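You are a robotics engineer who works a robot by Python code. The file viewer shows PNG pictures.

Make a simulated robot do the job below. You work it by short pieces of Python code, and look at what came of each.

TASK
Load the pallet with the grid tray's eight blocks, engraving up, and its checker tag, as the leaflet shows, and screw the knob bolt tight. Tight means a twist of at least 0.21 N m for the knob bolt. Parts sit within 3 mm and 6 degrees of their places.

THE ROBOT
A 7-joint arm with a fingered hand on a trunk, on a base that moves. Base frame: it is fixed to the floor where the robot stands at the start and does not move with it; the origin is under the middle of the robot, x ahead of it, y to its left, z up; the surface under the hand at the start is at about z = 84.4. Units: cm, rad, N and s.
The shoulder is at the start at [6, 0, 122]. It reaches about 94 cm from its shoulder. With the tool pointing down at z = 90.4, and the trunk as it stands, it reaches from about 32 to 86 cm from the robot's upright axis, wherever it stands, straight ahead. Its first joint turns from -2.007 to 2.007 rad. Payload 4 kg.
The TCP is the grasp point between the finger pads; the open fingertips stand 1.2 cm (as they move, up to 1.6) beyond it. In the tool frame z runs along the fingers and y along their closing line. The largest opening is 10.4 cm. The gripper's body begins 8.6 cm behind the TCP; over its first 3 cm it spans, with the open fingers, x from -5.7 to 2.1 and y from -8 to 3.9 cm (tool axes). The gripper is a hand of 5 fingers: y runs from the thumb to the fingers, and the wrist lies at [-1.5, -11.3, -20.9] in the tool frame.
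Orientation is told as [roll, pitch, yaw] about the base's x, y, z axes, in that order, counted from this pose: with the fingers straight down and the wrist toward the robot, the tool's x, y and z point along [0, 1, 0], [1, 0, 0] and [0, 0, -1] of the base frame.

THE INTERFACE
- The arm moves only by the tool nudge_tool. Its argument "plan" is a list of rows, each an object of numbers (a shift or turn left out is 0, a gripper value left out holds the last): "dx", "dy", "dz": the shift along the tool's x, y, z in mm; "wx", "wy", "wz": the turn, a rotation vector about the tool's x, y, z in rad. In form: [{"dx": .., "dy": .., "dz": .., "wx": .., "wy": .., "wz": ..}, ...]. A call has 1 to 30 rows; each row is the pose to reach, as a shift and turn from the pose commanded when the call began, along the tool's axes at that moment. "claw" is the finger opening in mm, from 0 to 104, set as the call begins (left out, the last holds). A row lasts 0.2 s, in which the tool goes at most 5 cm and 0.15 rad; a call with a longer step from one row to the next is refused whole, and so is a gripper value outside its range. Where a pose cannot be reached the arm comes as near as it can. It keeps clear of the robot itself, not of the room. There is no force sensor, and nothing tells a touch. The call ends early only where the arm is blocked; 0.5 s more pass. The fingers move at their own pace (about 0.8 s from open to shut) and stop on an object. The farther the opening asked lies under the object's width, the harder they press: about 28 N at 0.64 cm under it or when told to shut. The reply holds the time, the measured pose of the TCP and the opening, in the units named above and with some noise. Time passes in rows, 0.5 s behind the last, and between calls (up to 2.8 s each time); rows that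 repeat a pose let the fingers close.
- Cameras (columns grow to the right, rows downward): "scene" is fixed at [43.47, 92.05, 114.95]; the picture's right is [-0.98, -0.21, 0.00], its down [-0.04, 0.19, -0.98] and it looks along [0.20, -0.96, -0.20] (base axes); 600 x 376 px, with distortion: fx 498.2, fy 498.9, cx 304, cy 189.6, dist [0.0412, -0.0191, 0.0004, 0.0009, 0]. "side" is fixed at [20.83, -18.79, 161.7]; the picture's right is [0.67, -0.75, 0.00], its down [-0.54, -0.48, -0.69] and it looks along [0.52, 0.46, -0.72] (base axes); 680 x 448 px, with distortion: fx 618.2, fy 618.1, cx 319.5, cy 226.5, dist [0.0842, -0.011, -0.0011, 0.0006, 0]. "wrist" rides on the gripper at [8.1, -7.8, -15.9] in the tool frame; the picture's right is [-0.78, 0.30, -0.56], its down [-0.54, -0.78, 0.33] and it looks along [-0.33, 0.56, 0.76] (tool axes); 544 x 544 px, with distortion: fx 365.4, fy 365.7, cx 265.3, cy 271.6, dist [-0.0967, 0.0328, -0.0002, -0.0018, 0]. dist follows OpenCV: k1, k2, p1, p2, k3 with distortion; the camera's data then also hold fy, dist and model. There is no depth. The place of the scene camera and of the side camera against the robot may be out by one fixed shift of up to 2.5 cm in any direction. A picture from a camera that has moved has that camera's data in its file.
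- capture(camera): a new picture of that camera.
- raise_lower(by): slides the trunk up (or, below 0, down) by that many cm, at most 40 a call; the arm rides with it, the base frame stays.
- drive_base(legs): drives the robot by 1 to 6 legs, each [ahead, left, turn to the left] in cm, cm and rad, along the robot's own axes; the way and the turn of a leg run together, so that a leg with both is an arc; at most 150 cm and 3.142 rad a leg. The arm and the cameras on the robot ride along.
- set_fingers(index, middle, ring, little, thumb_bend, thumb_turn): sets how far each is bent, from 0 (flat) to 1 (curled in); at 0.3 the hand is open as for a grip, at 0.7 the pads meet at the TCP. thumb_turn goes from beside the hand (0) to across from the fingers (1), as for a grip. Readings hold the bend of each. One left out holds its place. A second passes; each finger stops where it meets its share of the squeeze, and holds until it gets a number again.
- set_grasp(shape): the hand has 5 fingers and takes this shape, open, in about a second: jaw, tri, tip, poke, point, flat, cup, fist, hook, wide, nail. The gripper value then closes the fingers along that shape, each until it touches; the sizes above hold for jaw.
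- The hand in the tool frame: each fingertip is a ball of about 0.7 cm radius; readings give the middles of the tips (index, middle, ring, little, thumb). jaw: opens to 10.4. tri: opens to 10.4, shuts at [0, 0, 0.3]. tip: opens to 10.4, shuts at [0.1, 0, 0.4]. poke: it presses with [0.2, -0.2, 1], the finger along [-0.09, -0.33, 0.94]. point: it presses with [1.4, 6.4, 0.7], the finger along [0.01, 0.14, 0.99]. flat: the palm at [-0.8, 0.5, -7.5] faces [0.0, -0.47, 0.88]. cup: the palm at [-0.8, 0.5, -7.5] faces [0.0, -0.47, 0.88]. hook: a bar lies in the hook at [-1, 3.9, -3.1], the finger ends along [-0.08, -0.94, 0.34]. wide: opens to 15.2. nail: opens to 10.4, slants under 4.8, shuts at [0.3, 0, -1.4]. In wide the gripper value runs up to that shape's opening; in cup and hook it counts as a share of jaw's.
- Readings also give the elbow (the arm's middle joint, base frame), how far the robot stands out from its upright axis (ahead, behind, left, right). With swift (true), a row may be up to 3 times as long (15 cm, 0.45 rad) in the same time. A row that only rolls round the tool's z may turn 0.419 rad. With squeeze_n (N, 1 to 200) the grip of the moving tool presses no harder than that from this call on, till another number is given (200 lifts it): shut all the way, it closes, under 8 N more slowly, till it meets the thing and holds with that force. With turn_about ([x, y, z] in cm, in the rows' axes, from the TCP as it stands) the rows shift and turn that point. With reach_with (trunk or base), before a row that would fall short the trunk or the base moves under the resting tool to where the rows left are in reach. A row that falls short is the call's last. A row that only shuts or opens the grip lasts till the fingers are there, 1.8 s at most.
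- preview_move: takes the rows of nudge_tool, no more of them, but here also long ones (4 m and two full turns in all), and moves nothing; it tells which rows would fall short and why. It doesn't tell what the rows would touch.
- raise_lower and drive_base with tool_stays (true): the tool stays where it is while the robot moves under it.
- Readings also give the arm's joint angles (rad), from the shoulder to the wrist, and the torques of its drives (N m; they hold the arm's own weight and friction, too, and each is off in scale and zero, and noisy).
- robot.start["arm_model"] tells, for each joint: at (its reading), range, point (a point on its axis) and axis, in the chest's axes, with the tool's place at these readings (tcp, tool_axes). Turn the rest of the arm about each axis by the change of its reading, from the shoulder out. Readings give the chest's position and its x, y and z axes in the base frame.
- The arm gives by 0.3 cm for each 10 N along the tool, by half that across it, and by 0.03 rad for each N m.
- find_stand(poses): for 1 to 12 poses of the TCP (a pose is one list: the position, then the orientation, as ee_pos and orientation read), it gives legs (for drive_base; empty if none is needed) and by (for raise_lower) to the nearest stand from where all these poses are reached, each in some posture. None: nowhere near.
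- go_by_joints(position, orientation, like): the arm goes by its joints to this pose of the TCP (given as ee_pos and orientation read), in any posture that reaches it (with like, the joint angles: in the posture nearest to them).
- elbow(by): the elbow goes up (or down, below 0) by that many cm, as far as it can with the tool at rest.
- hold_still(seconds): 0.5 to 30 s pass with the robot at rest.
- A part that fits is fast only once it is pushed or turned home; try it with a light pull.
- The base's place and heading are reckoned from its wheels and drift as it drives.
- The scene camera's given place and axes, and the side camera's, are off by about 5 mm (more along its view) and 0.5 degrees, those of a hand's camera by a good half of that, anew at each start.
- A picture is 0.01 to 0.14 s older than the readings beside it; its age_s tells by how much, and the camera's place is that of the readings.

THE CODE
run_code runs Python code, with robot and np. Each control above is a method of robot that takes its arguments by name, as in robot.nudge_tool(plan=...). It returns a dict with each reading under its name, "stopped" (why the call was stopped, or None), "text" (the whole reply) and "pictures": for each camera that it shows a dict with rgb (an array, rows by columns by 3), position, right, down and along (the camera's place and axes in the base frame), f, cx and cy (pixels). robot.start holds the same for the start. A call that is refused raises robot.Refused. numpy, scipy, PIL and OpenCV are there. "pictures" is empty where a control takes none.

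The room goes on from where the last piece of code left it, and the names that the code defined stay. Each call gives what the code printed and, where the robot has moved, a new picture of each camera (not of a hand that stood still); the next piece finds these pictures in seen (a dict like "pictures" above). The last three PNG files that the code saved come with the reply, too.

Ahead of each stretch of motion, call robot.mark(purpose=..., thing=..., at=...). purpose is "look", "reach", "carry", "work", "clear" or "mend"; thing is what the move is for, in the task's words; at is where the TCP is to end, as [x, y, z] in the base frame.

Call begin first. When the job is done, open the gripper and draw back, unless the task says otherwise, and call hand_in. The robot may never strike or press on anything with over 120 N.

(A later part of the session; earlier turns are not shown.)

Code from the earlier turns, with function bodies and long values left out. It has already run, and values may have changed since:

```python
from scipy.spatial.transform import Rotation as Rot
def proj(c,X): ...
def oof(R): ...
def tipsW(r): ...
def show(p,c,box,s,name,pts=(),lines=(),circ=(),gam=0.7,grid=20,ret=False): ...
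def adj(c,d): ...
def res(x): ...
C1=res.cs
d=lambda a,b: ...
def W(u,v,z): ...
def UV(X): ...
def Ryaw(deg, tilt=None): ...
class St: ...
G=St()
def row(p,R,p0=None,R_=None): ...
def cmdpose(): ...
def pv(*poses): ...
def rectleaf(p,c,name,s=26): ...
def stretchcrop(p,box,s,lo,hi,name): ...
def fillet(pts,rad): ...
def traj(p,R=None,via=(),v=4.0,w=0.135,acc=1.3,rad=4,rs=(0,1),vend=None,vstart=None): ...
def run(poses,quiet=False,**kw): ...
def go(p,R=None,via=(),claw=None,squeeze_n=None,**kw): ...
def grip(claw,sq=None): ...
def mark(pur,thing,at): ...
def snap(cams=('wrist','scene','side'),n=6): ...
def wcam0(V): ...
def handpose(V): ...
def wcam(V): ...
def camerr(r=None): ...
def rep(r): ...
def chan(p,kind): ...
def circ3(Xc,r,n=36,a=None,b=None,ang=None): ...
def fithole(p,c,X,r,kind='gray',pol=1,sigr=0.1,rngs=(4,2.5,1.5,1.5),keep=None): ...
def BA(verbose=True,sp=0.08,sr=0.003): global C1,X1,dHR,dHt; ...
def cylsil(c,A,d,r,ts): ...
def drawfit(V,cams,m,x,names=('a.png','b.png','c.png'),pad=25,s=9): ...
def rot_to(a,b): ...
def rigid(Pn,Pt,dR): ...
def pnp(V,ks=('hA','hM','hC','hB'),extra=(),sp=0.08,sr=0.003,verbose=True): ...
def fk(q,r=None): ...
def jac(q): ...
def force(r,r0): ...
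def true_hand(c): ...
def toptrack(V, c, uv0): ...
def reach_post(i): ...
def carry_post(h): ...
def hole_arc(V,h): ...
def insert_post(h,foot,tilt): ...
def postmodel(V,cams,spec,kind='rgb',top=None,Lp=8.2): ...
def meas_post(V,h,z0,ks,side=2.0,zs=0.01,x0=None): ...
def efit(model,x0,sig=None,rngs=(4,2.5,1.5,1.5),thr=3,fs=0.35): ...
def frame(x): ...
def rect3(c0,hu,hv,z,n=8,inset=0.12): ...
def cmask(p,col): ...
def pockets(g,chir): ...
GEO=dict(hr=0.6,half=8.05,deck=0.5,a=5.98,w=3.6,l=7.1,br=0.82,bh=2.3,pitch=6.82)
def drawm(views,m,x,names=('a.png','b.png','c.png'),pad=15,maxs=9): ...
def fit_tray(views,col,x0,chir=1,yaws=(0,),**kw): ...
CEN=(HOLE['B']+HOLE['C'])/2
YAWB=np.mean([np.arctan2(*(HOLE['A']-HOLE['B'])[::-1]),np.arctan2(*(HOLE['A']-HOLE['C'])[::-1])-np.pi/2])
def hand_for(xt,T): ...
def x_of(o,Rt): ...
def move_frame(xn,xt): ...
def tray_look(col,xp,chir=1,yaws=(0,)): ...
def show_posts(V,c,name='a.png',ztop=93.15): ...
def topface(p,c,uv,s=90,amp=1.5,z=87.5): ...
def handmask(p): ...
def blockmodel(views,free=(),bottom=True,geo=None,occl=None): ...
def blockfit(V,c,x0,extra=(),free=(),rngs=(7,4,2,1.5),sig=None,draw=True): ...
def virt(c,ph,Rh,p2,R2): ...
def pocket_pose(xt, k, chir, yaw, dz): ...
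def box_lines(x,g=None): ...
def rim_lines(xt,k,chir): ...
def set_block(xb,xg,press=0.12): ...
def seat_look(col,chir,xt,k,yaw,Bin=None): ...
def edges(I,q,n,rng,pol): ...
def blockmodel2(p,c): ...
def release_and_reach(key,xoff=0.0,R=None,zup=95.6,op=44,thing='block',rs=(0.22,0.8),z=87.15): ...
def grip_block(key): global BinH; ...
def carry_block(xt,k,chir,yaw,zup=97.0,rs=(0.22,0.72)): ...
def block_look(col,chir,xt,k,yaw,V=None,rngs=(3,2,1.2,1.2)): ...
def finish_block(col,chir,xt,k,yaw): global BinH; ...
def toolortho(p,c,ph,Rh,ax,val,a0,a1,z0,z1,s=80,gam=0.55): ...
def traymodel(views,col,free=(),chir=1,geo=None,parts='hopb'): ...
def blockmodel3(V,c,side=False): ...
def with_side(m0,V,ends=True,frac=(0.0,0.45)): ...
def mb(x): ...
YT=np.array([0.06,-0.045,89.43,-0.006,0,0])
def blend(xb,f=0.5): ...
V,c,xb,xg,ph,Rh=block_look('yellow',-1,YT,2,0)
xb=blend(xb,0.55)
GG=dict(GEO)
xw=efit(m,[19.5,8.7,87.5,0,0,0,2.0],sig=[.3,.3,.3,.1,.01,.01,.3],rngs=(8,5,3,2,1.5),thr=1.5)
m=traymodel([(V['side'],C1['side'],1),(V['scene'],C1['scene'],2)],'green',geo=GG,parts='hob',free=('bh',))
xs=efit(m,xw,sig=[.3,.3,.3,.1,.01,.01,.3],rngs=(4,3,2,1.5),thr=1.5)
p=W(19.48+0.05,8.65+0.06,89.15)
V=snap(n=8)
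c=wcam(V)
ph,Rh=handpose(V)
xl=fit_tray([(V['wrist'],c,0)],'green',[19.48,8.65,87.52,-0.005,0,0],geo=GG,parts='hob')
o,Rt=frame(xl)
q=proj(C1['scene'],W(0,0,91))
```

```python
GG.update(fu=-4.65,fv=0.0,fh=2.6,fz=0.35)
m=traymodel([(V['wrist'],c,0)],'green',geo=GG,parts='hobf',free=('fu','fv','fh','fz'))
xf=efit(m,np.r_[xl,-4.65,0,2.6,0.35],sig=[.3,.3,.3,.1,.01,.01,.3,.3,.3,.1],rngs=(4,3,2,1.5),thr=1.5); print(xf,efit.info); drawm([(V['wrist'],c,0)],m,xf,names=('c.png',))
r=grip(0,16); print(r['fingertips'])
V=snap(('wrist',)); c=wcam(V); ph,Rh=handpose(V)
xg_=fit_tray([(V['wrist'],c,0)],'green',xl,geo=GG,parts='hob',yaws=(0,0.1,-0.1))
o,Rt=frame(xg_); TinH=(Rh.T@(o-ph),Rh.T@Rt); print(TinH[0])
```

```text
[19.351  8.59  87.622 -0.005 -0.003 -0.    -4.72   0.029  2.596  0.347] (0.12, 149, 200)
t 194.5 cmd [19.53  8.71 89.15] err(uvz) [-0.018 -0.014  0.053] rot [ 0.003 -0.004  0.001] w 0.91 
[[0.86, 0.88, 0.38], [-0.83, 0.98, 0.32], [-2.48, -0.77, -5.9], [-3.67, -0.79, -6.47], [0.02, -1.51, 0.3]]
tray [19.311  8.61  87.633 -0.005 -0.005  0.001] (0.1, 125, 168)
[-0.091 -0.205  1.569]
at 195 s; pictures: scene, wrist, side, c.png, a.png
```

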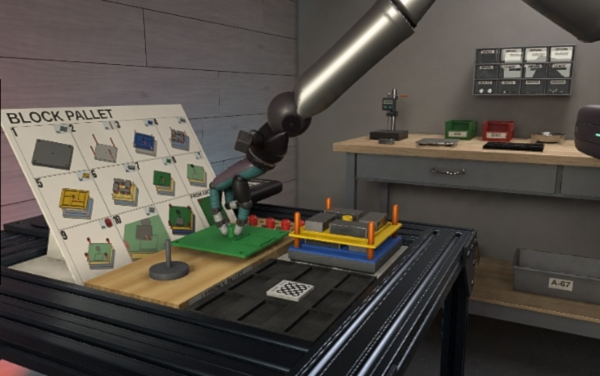

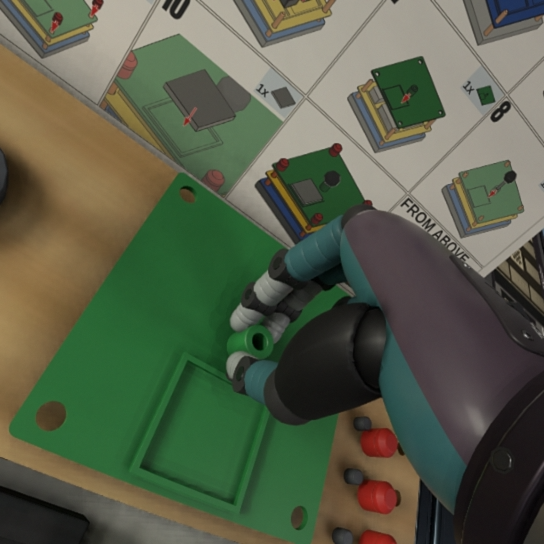

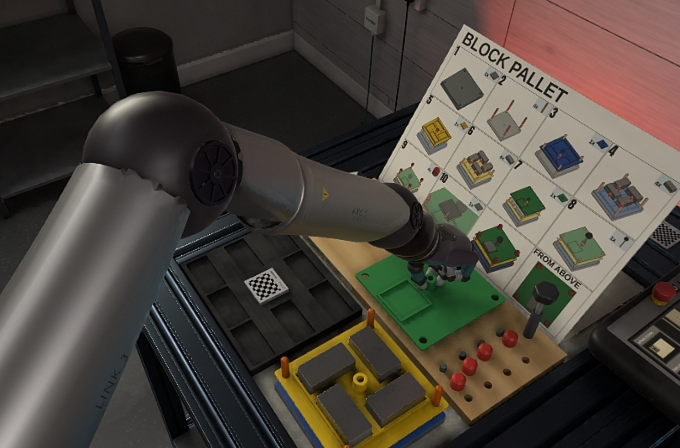

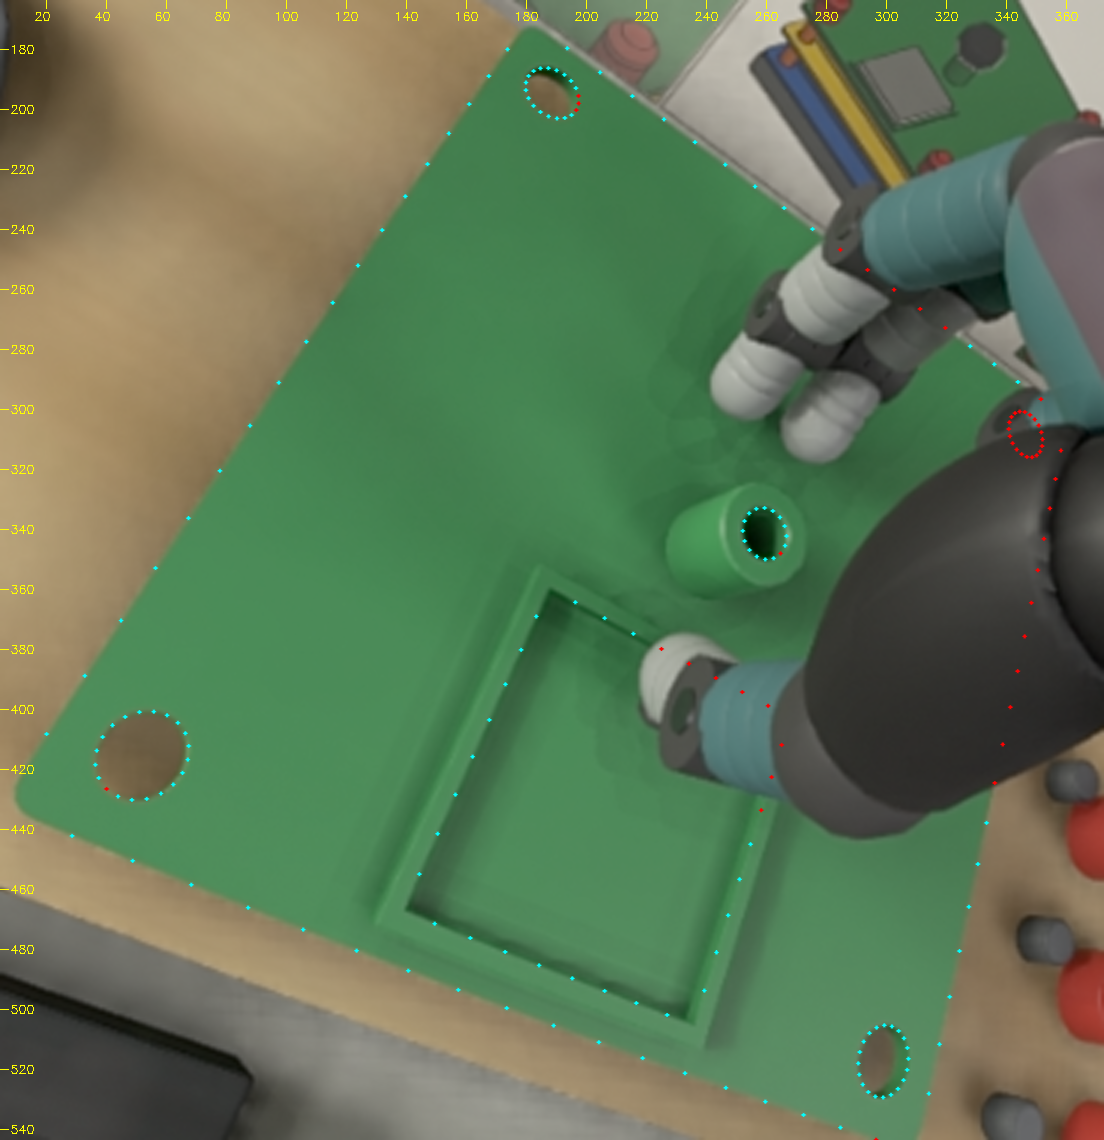

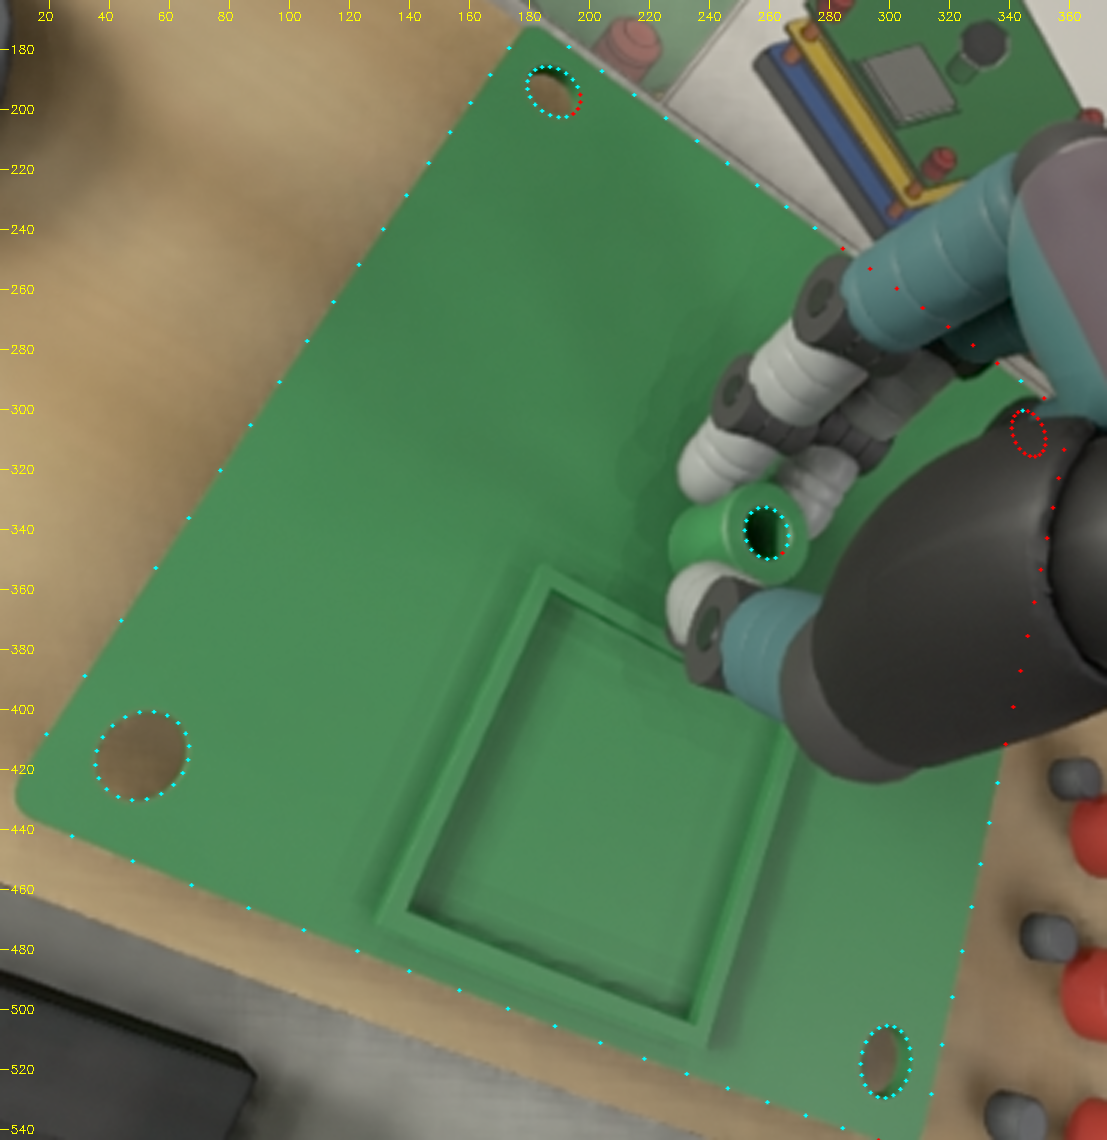

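```python
GG.update(fu=-4.72,fv=0.0,fh=2.6,fz=0.35)
p,R=hand_for([CEN[0],CEN[1]+0.1,94.4,YAWB,0,0],TinH); print(UV(p))
mark('carry','green lid',p-[0,0,2.4])
r=go(p,R,via=[np.r_[G.p[:2],97.9],np.r_[p[:2],97.9]],rad=1.8,v=3.2,acc=0.9,rs=(0.25,0.85)); print(r['fingertips'])
V=snap(); c=wcam(V); ph,Rh=handpose(V)
xp=x_of(ph+Rh@TinH[0],Rh@TinH[1]); print(xp)
xw=fit_tray([(V['wrist'],c,0)],'green',xp,geo=GG,parts='hobf',yaws=(0,0.08,-0.08))
xs=fit_tray([(V['side'],C1['side'],1),(V['scene'],C1['scene'],2)],'green',xw,geo=GG,parts='hobf')
```

```text
[ 0.186  0.148 95.969]
t 197.9 cmd [ 0.186  0.148 95.969] err(uvz) [ 0.069 -0.196  0.058] rot [-0.002 -0.004  0.001] w 0.78 
[[0.9, 0.74, 0.29], [-0.78, 0.98, 0.46], [-2.49, -0.48, -6.58], [-3.74, -0.59, -7.0], [0.02, -1.42, 0.27]]
[ 0.054 -0.135 94.457 -0.003 -0.005  0.001]
tray [ 0.031 -0.084 94.441  0.145  0.02  -0.048] (0.16, 160, 200)
tray [-0.001 -0.033 94.285  0.143  0.023 -0.048] (0.18, 169, 240)
at 198 s; pictures: scene, wrist, side, a.png, b.png
```

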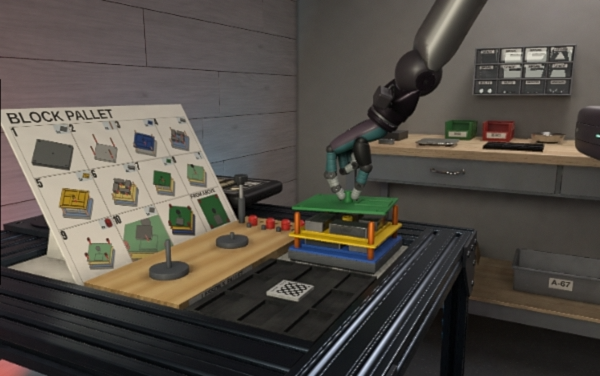

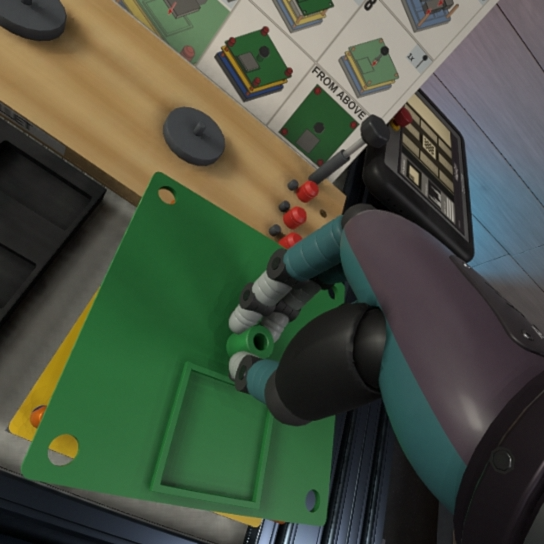

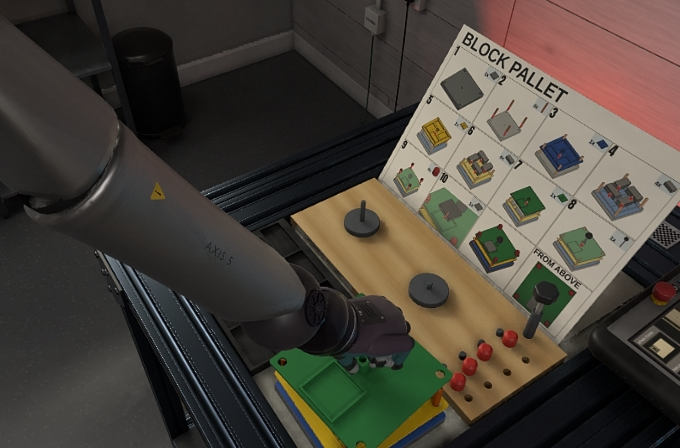

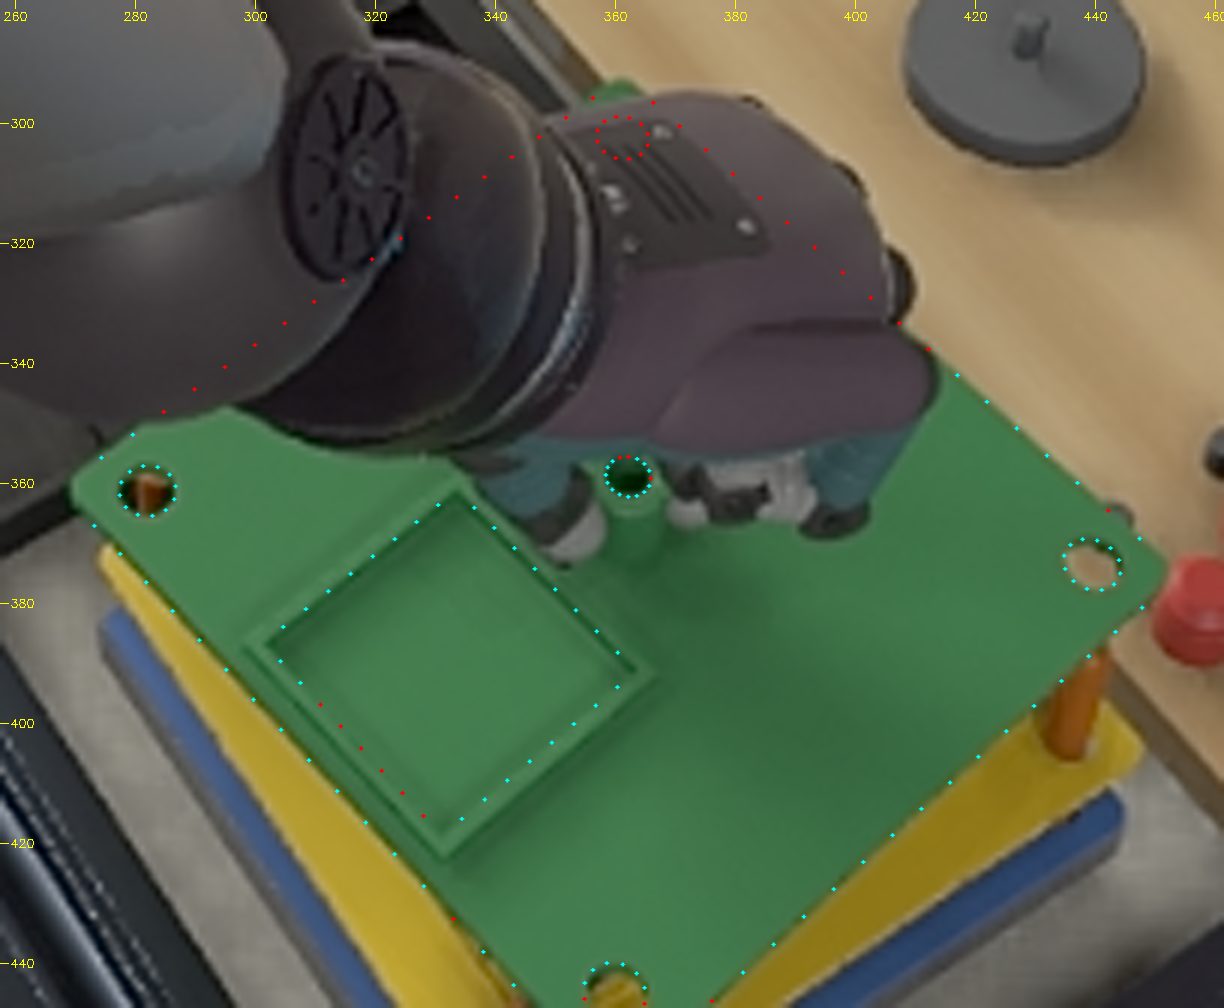

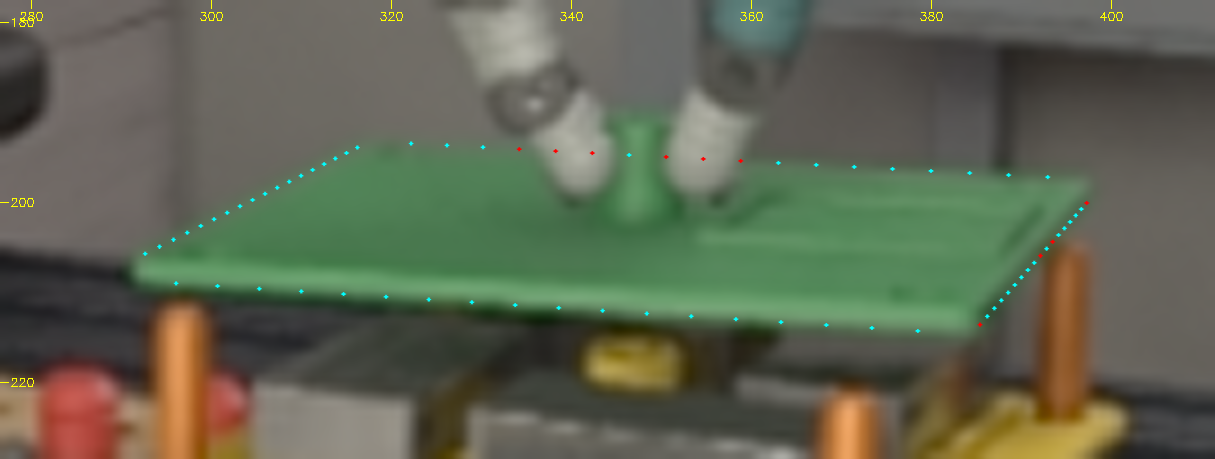

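```python
xn=0.4*xw+0.6*xs; xt_=np.array([*CEN,93.92,YAWB,0,0])
p,R=move_frame(xn,xt_); r=go(p,R,w=0.07,rs=(0,0.8)); print(r['fingertips'])
def lid_look(xp):
    V=snap(); c=wcam(V)
    xw=fit_tray([(V['wrist'],c,0)],'green',xp,geo=GG,parts='hobf')
    xs=fit_tray([(V['side'],C1['side'],1),(V['scene'],C1['scene'],2)],'green',xw,geo=GG,parts='hobf')
    return V,c,xw,xs
V,c,xw,xs=lid_look(xt_)
show_posts(V,c,'c.png')
```

```text
t 199.6 cmd [ 0.156  0.219 95.533] err(uvz) [ 0.095  0.02  -0.135] rot [ 0.002 -0.003  0.001] w 0.88 
[[0.82, 0.79, 0.42], [-1.05, 0.88, 0.31], [-2.49, -0.48, -6.58], [-3.74, -0.59, -7.0], [0.01, -1.31, 0.16]]
tray [ 0.075  0.027 93.849 -0.168  0.     0.047] (0.15, 153, 200)
tray [ 0.054 -0.145 93.84  -0.171  0.007  0.044] (0.22, 173, 240)
at 200 s; pictures: scene, wrist, side, a.png, b.png, c.png
```

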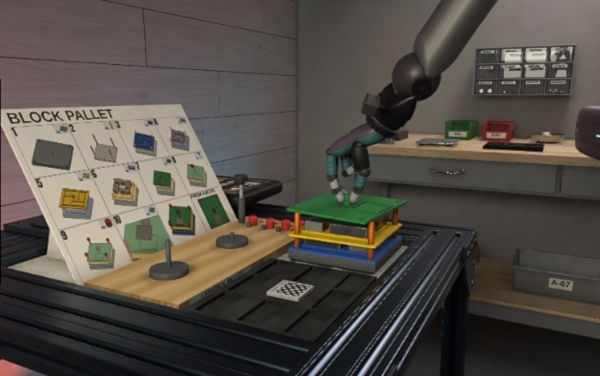

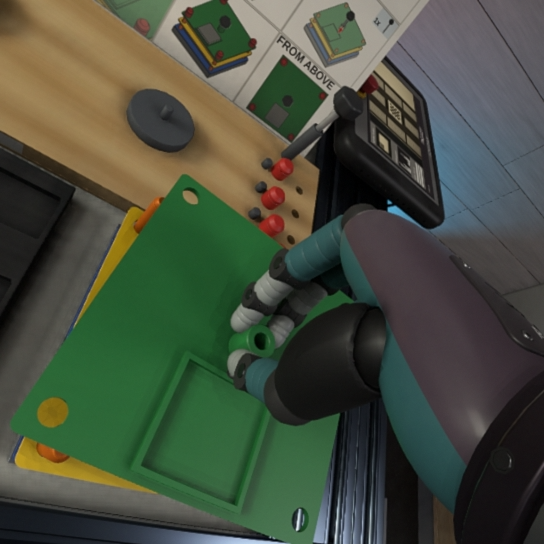

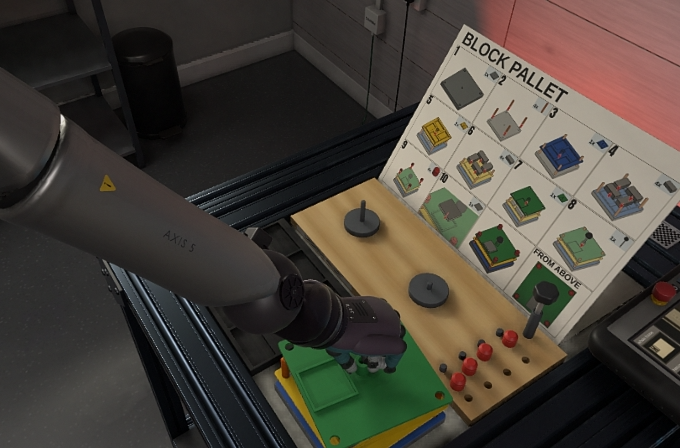

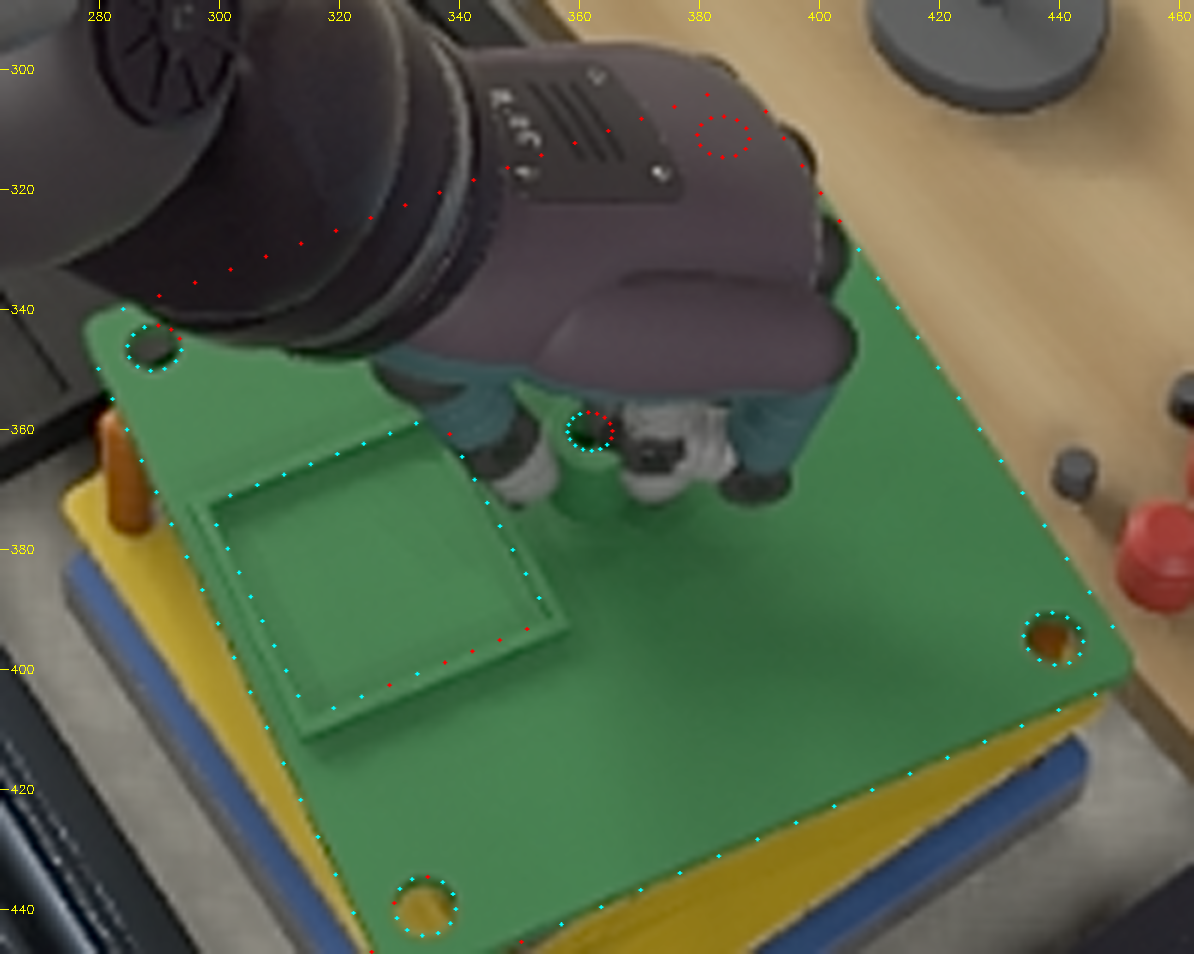

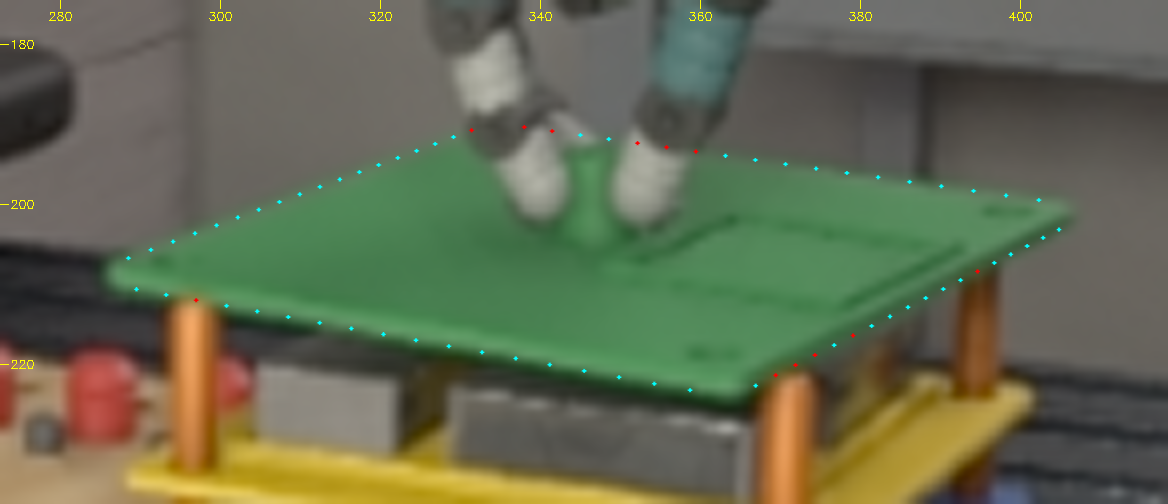

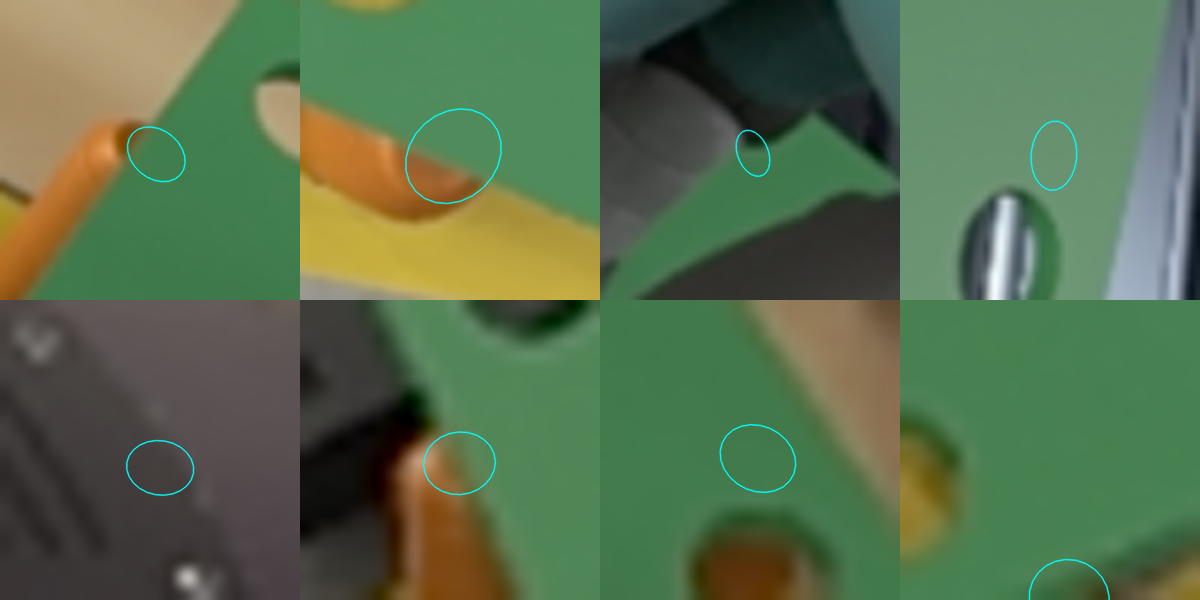

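```python
V,c,xw,xs=lid_look(xw); ph,Rh=handpose(V); o,Rt=frame(xw); print(Rh.T@(o-ph), Rot.from_matrix(TinH[1].T@Rh.T@Rt).as_rotvec())
print(force(G.log[-1][2],G.log[-2][2]))
print(V['wrist'].keys())
q=proj(C1['scene'],W(0,0,93)); show(V['scene'],C1['scene'],(q[0]-68,q[1]-35,q[0]+65,q[1]+40),9,'c.png',gam=0.6)
```

```text
tray [ 0.075  0.027 93.849 -0.168 -0.     0.048] (0.15, 153, 200)
tray [ 0.055 -0.145 93.84  -0.171  0.007  0.044] (0.22, 172, 240)
[-0.172 -0.177  1.554] [-0.002  0.017 -0.016]
(array([-1.601, -1.063,  2.96 ]), array([-0.41, -0.16, -1.62,  0.46,  0.  ,  0.13,  0.02]))
dict_keys(['position', 'right', 'down', 'along', 'f', 'cx', 'cy', 'fy', 'dist', 'model', 'age_s', 'rgb', 'f32'])
at 200 s; pictures: a.png, b.png, c.png
```

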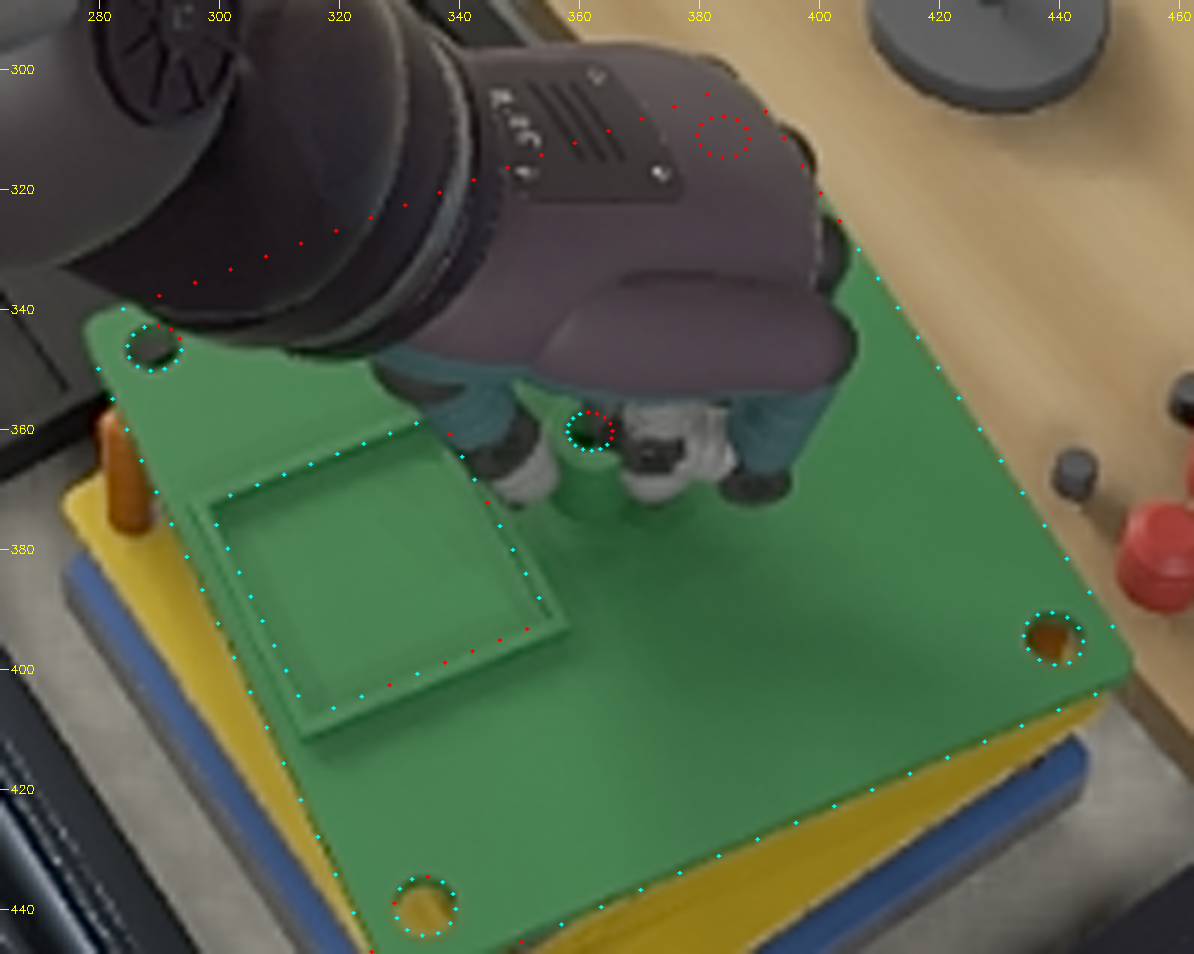

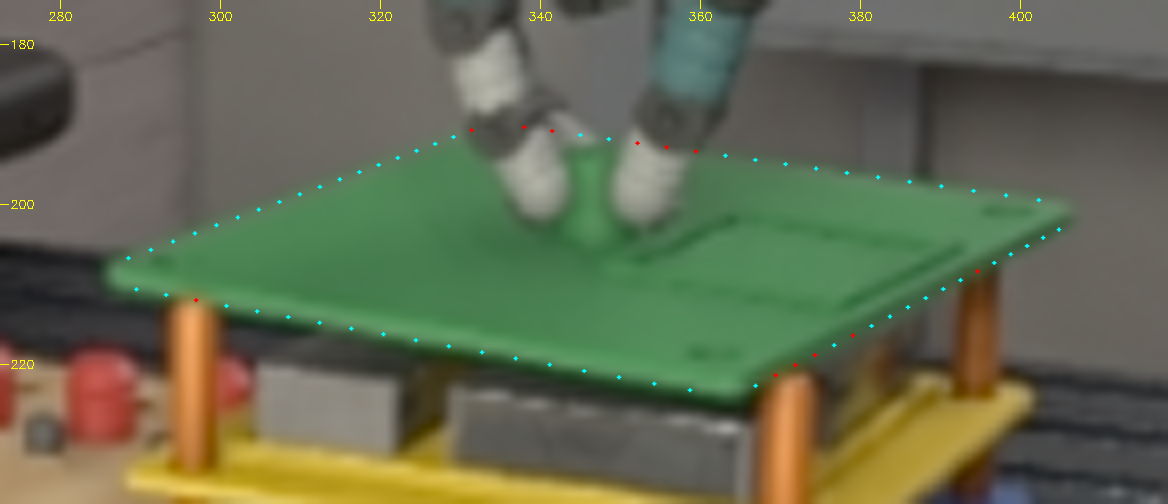

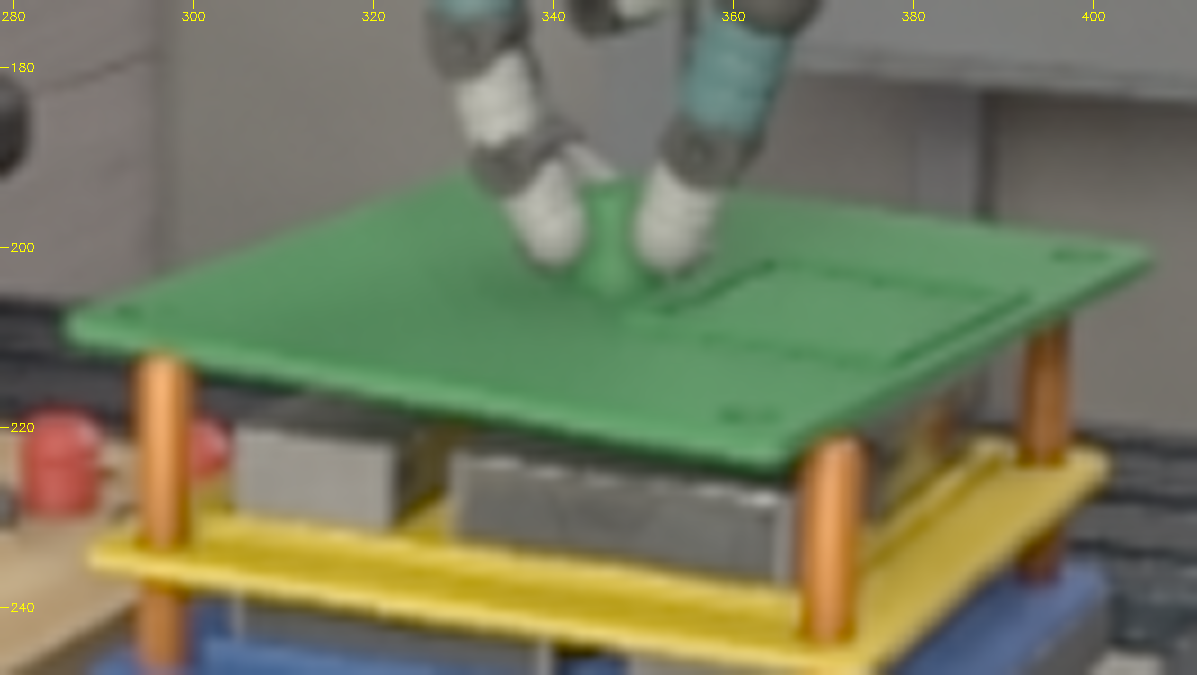

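```python
xn=0.5*xw+0.5*xs; xt_=np.array([*CEN,94.0,YAWB,0,0])
mark('mend','green lid',G.p+[0,0,0.2])
rows=[]
for f,g,z in ((0.0,0.5,94.02),(0.15,1.0,94.1),(0.45,1,94.1),(0.75,1,94.08),(0.93,1,94.04),(1,1,94.0)):
    x=xn.copy(); x[:2]+=f*(xt_[:2]-xn[:2]); x[2]=z; x[3]+=f*(xt_[3]-xn[3]); x[4:6]*=(1-g); rows.append(move_frame(xn,x))
r=run(rows); print(r['fingertips'])
V,c,xw,xs=lid_look(xt_); ph,Rh=handpose(V); o,Rt=frame(xw); print(Rh.T@(o-ph), Rot.from_matrix(TinH[1].T@Rh.T@Rt).as_rotvec())
show_posts(V,c,'c.png')
```

```text
t 201.1 cmd [ 0.029  0.174 95.7  ] err(uvz) [-0.078 -0.166 -0.098] rot [-0.002 -0.003 -0.003] w 0.87 
[[0.72, 0.74, 0.36], [-1.05, 0.88, 0.31], [-2.49, -0.48, -6.58], [-3.74, -0.59, -7.0], [-0.13, -1.46, 0.31]]
tray [-0.202 -0.23  94.032  0.049 -0.006  0.004] (0.16, 157, 200)
tray [-0.082 -0.258 94.035  0.046 -0.001  0.006] (0.21, 172, 240)
[-0.237 -0.187  1.567] [0.    0.016 0.039]
at 201 s; pictures: scene, wrist, side, a.png, b.png, c.png
```

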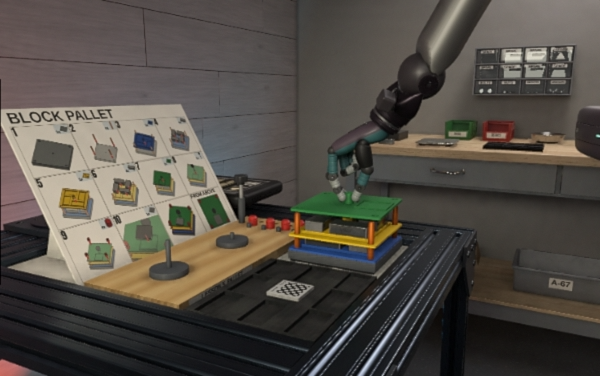

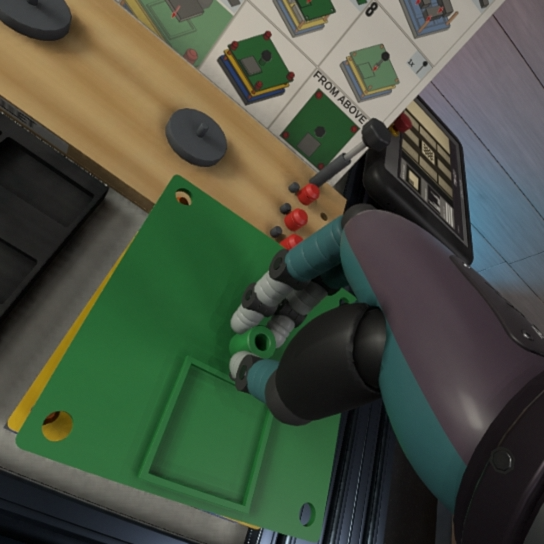

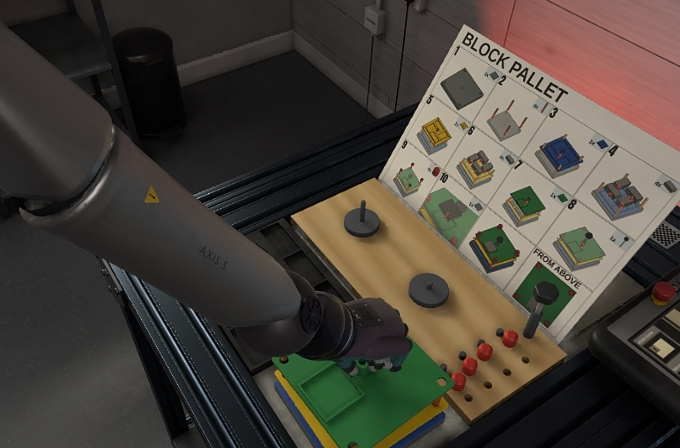

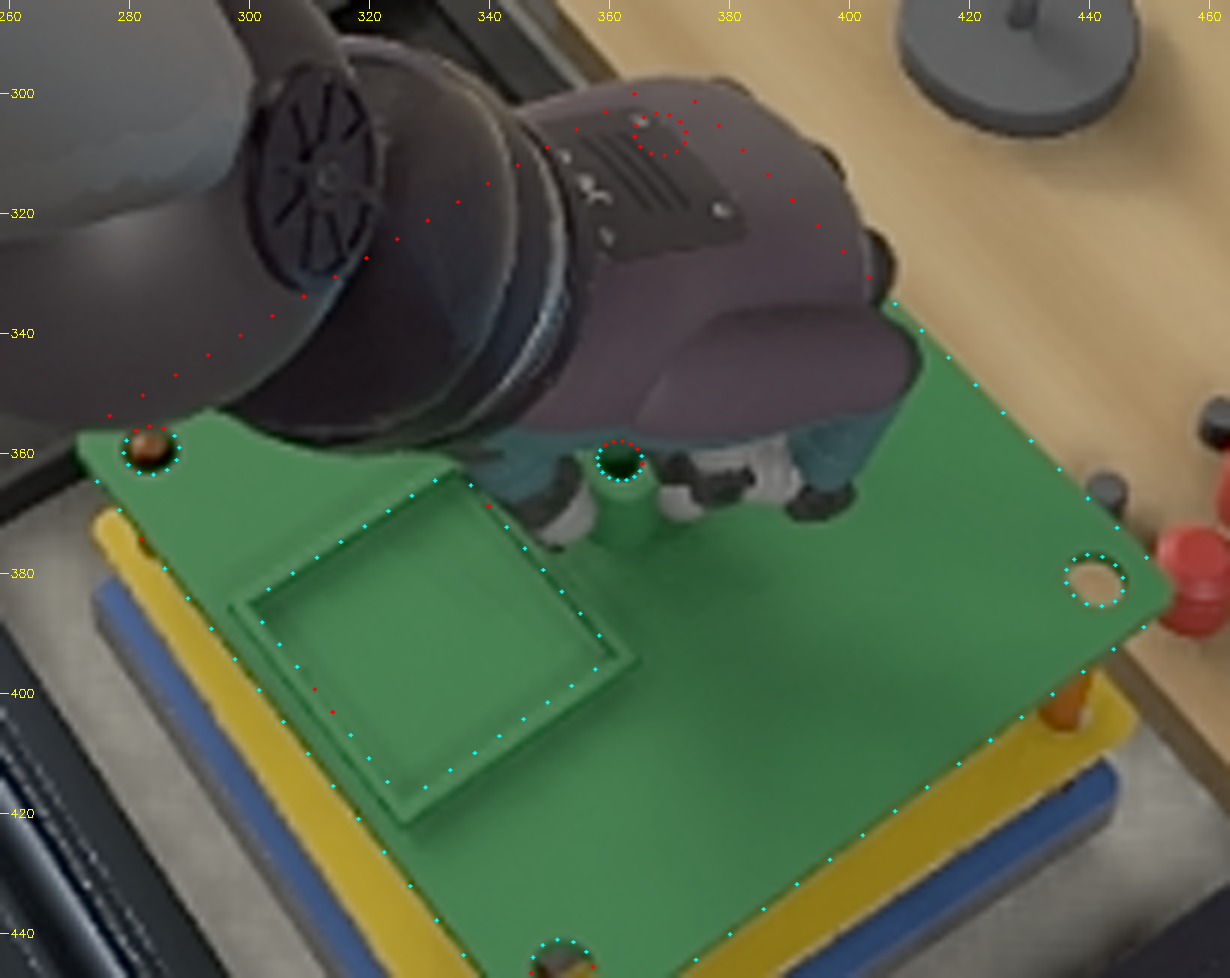

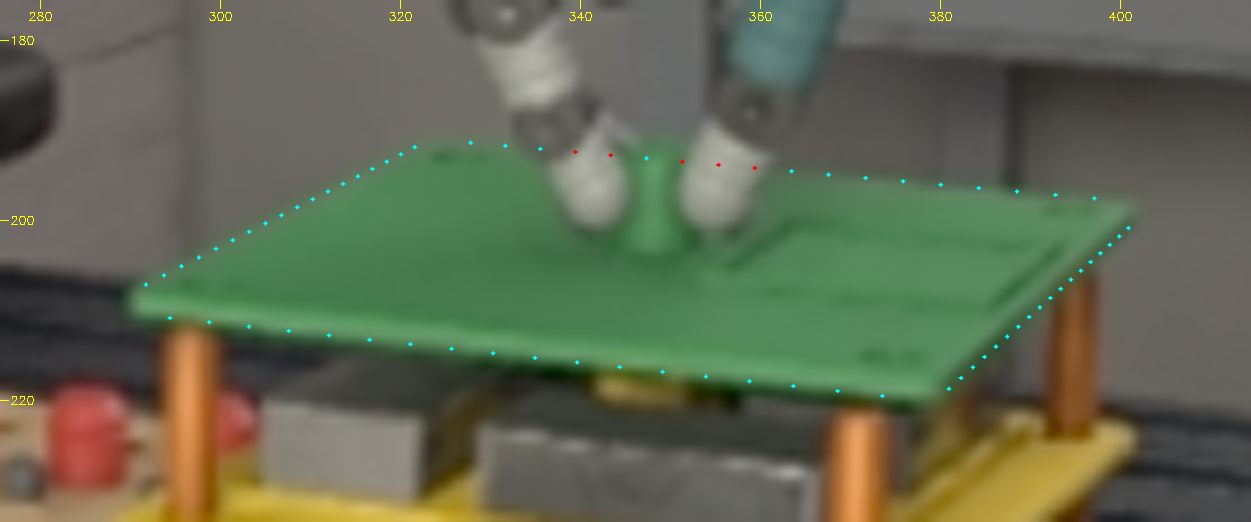

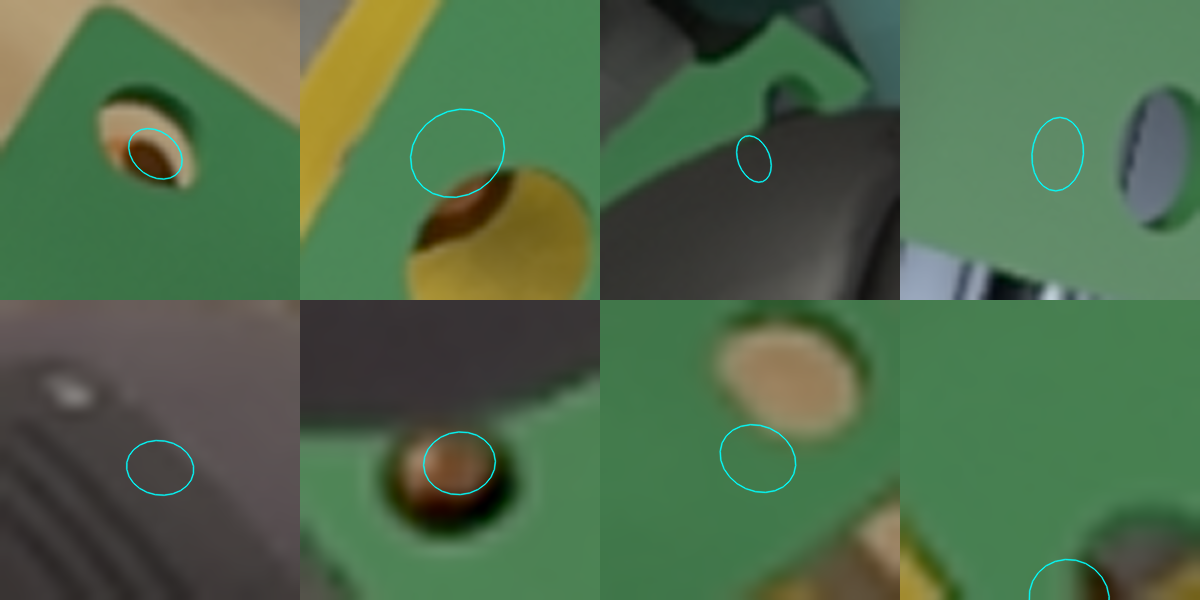

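```python
V,c,xw2,xs2=lid_look(xw)
xn=0.4*xw2+0.6*xs2; xt_=np.array([*CEN,93.85,YAWB,0,0])
mark('carry','green lid',G.p-[0,0,2.0])
r=run([move_frame(xn,xn+f*(xt_-xn)) for f in (0.15,0.5,0.85,1.0)]); print(r['fingertips'])
V,c,xw,xs=lid_look(xt_); ph,Rh=handpose(V); o,Rt=frame(xw); print(Rh.T@(o-ph), Rot.from_matrix(TinH[1].T@Rh.T@Rt).as_rotvec())
show_posts(V,c,'c.png')
```

```text
tray [-0.202 -0.23  94.031  0.049 -0.006  0.004] (0.17, 159, 200)
tray [-0.083 -0.259 94.036  0.046 -0.001  0.006] (0.19, 167, 240)
t 202.5 cmd [ 0.163  0.367 95.518] err(uvz) [-0.041 -0.104  0.01 ] rot [-0.001 -0.002  0.005] w 0.84 
[[0.79, 0.74, 0.46], [-1.13, 0.85, 0.37], [-2.49, -0.48, -6.58], [-3.74, -0.59, -7.0], [-0.01, -1.42, 0.27]]
tray [-0.04   0.059 93.928 -0.007  0.021  0.006] (0.17, 160, 200)
tray [ 0.067  0.028 93.838  0.026  0.028  0.001] (0.22, 168, 240)
[-0.219 -0.18   1.595] [-0.008  0.038  0.026]
at 203 s; pictures: scene, wrist, side, a.png, b.png, c.png
```

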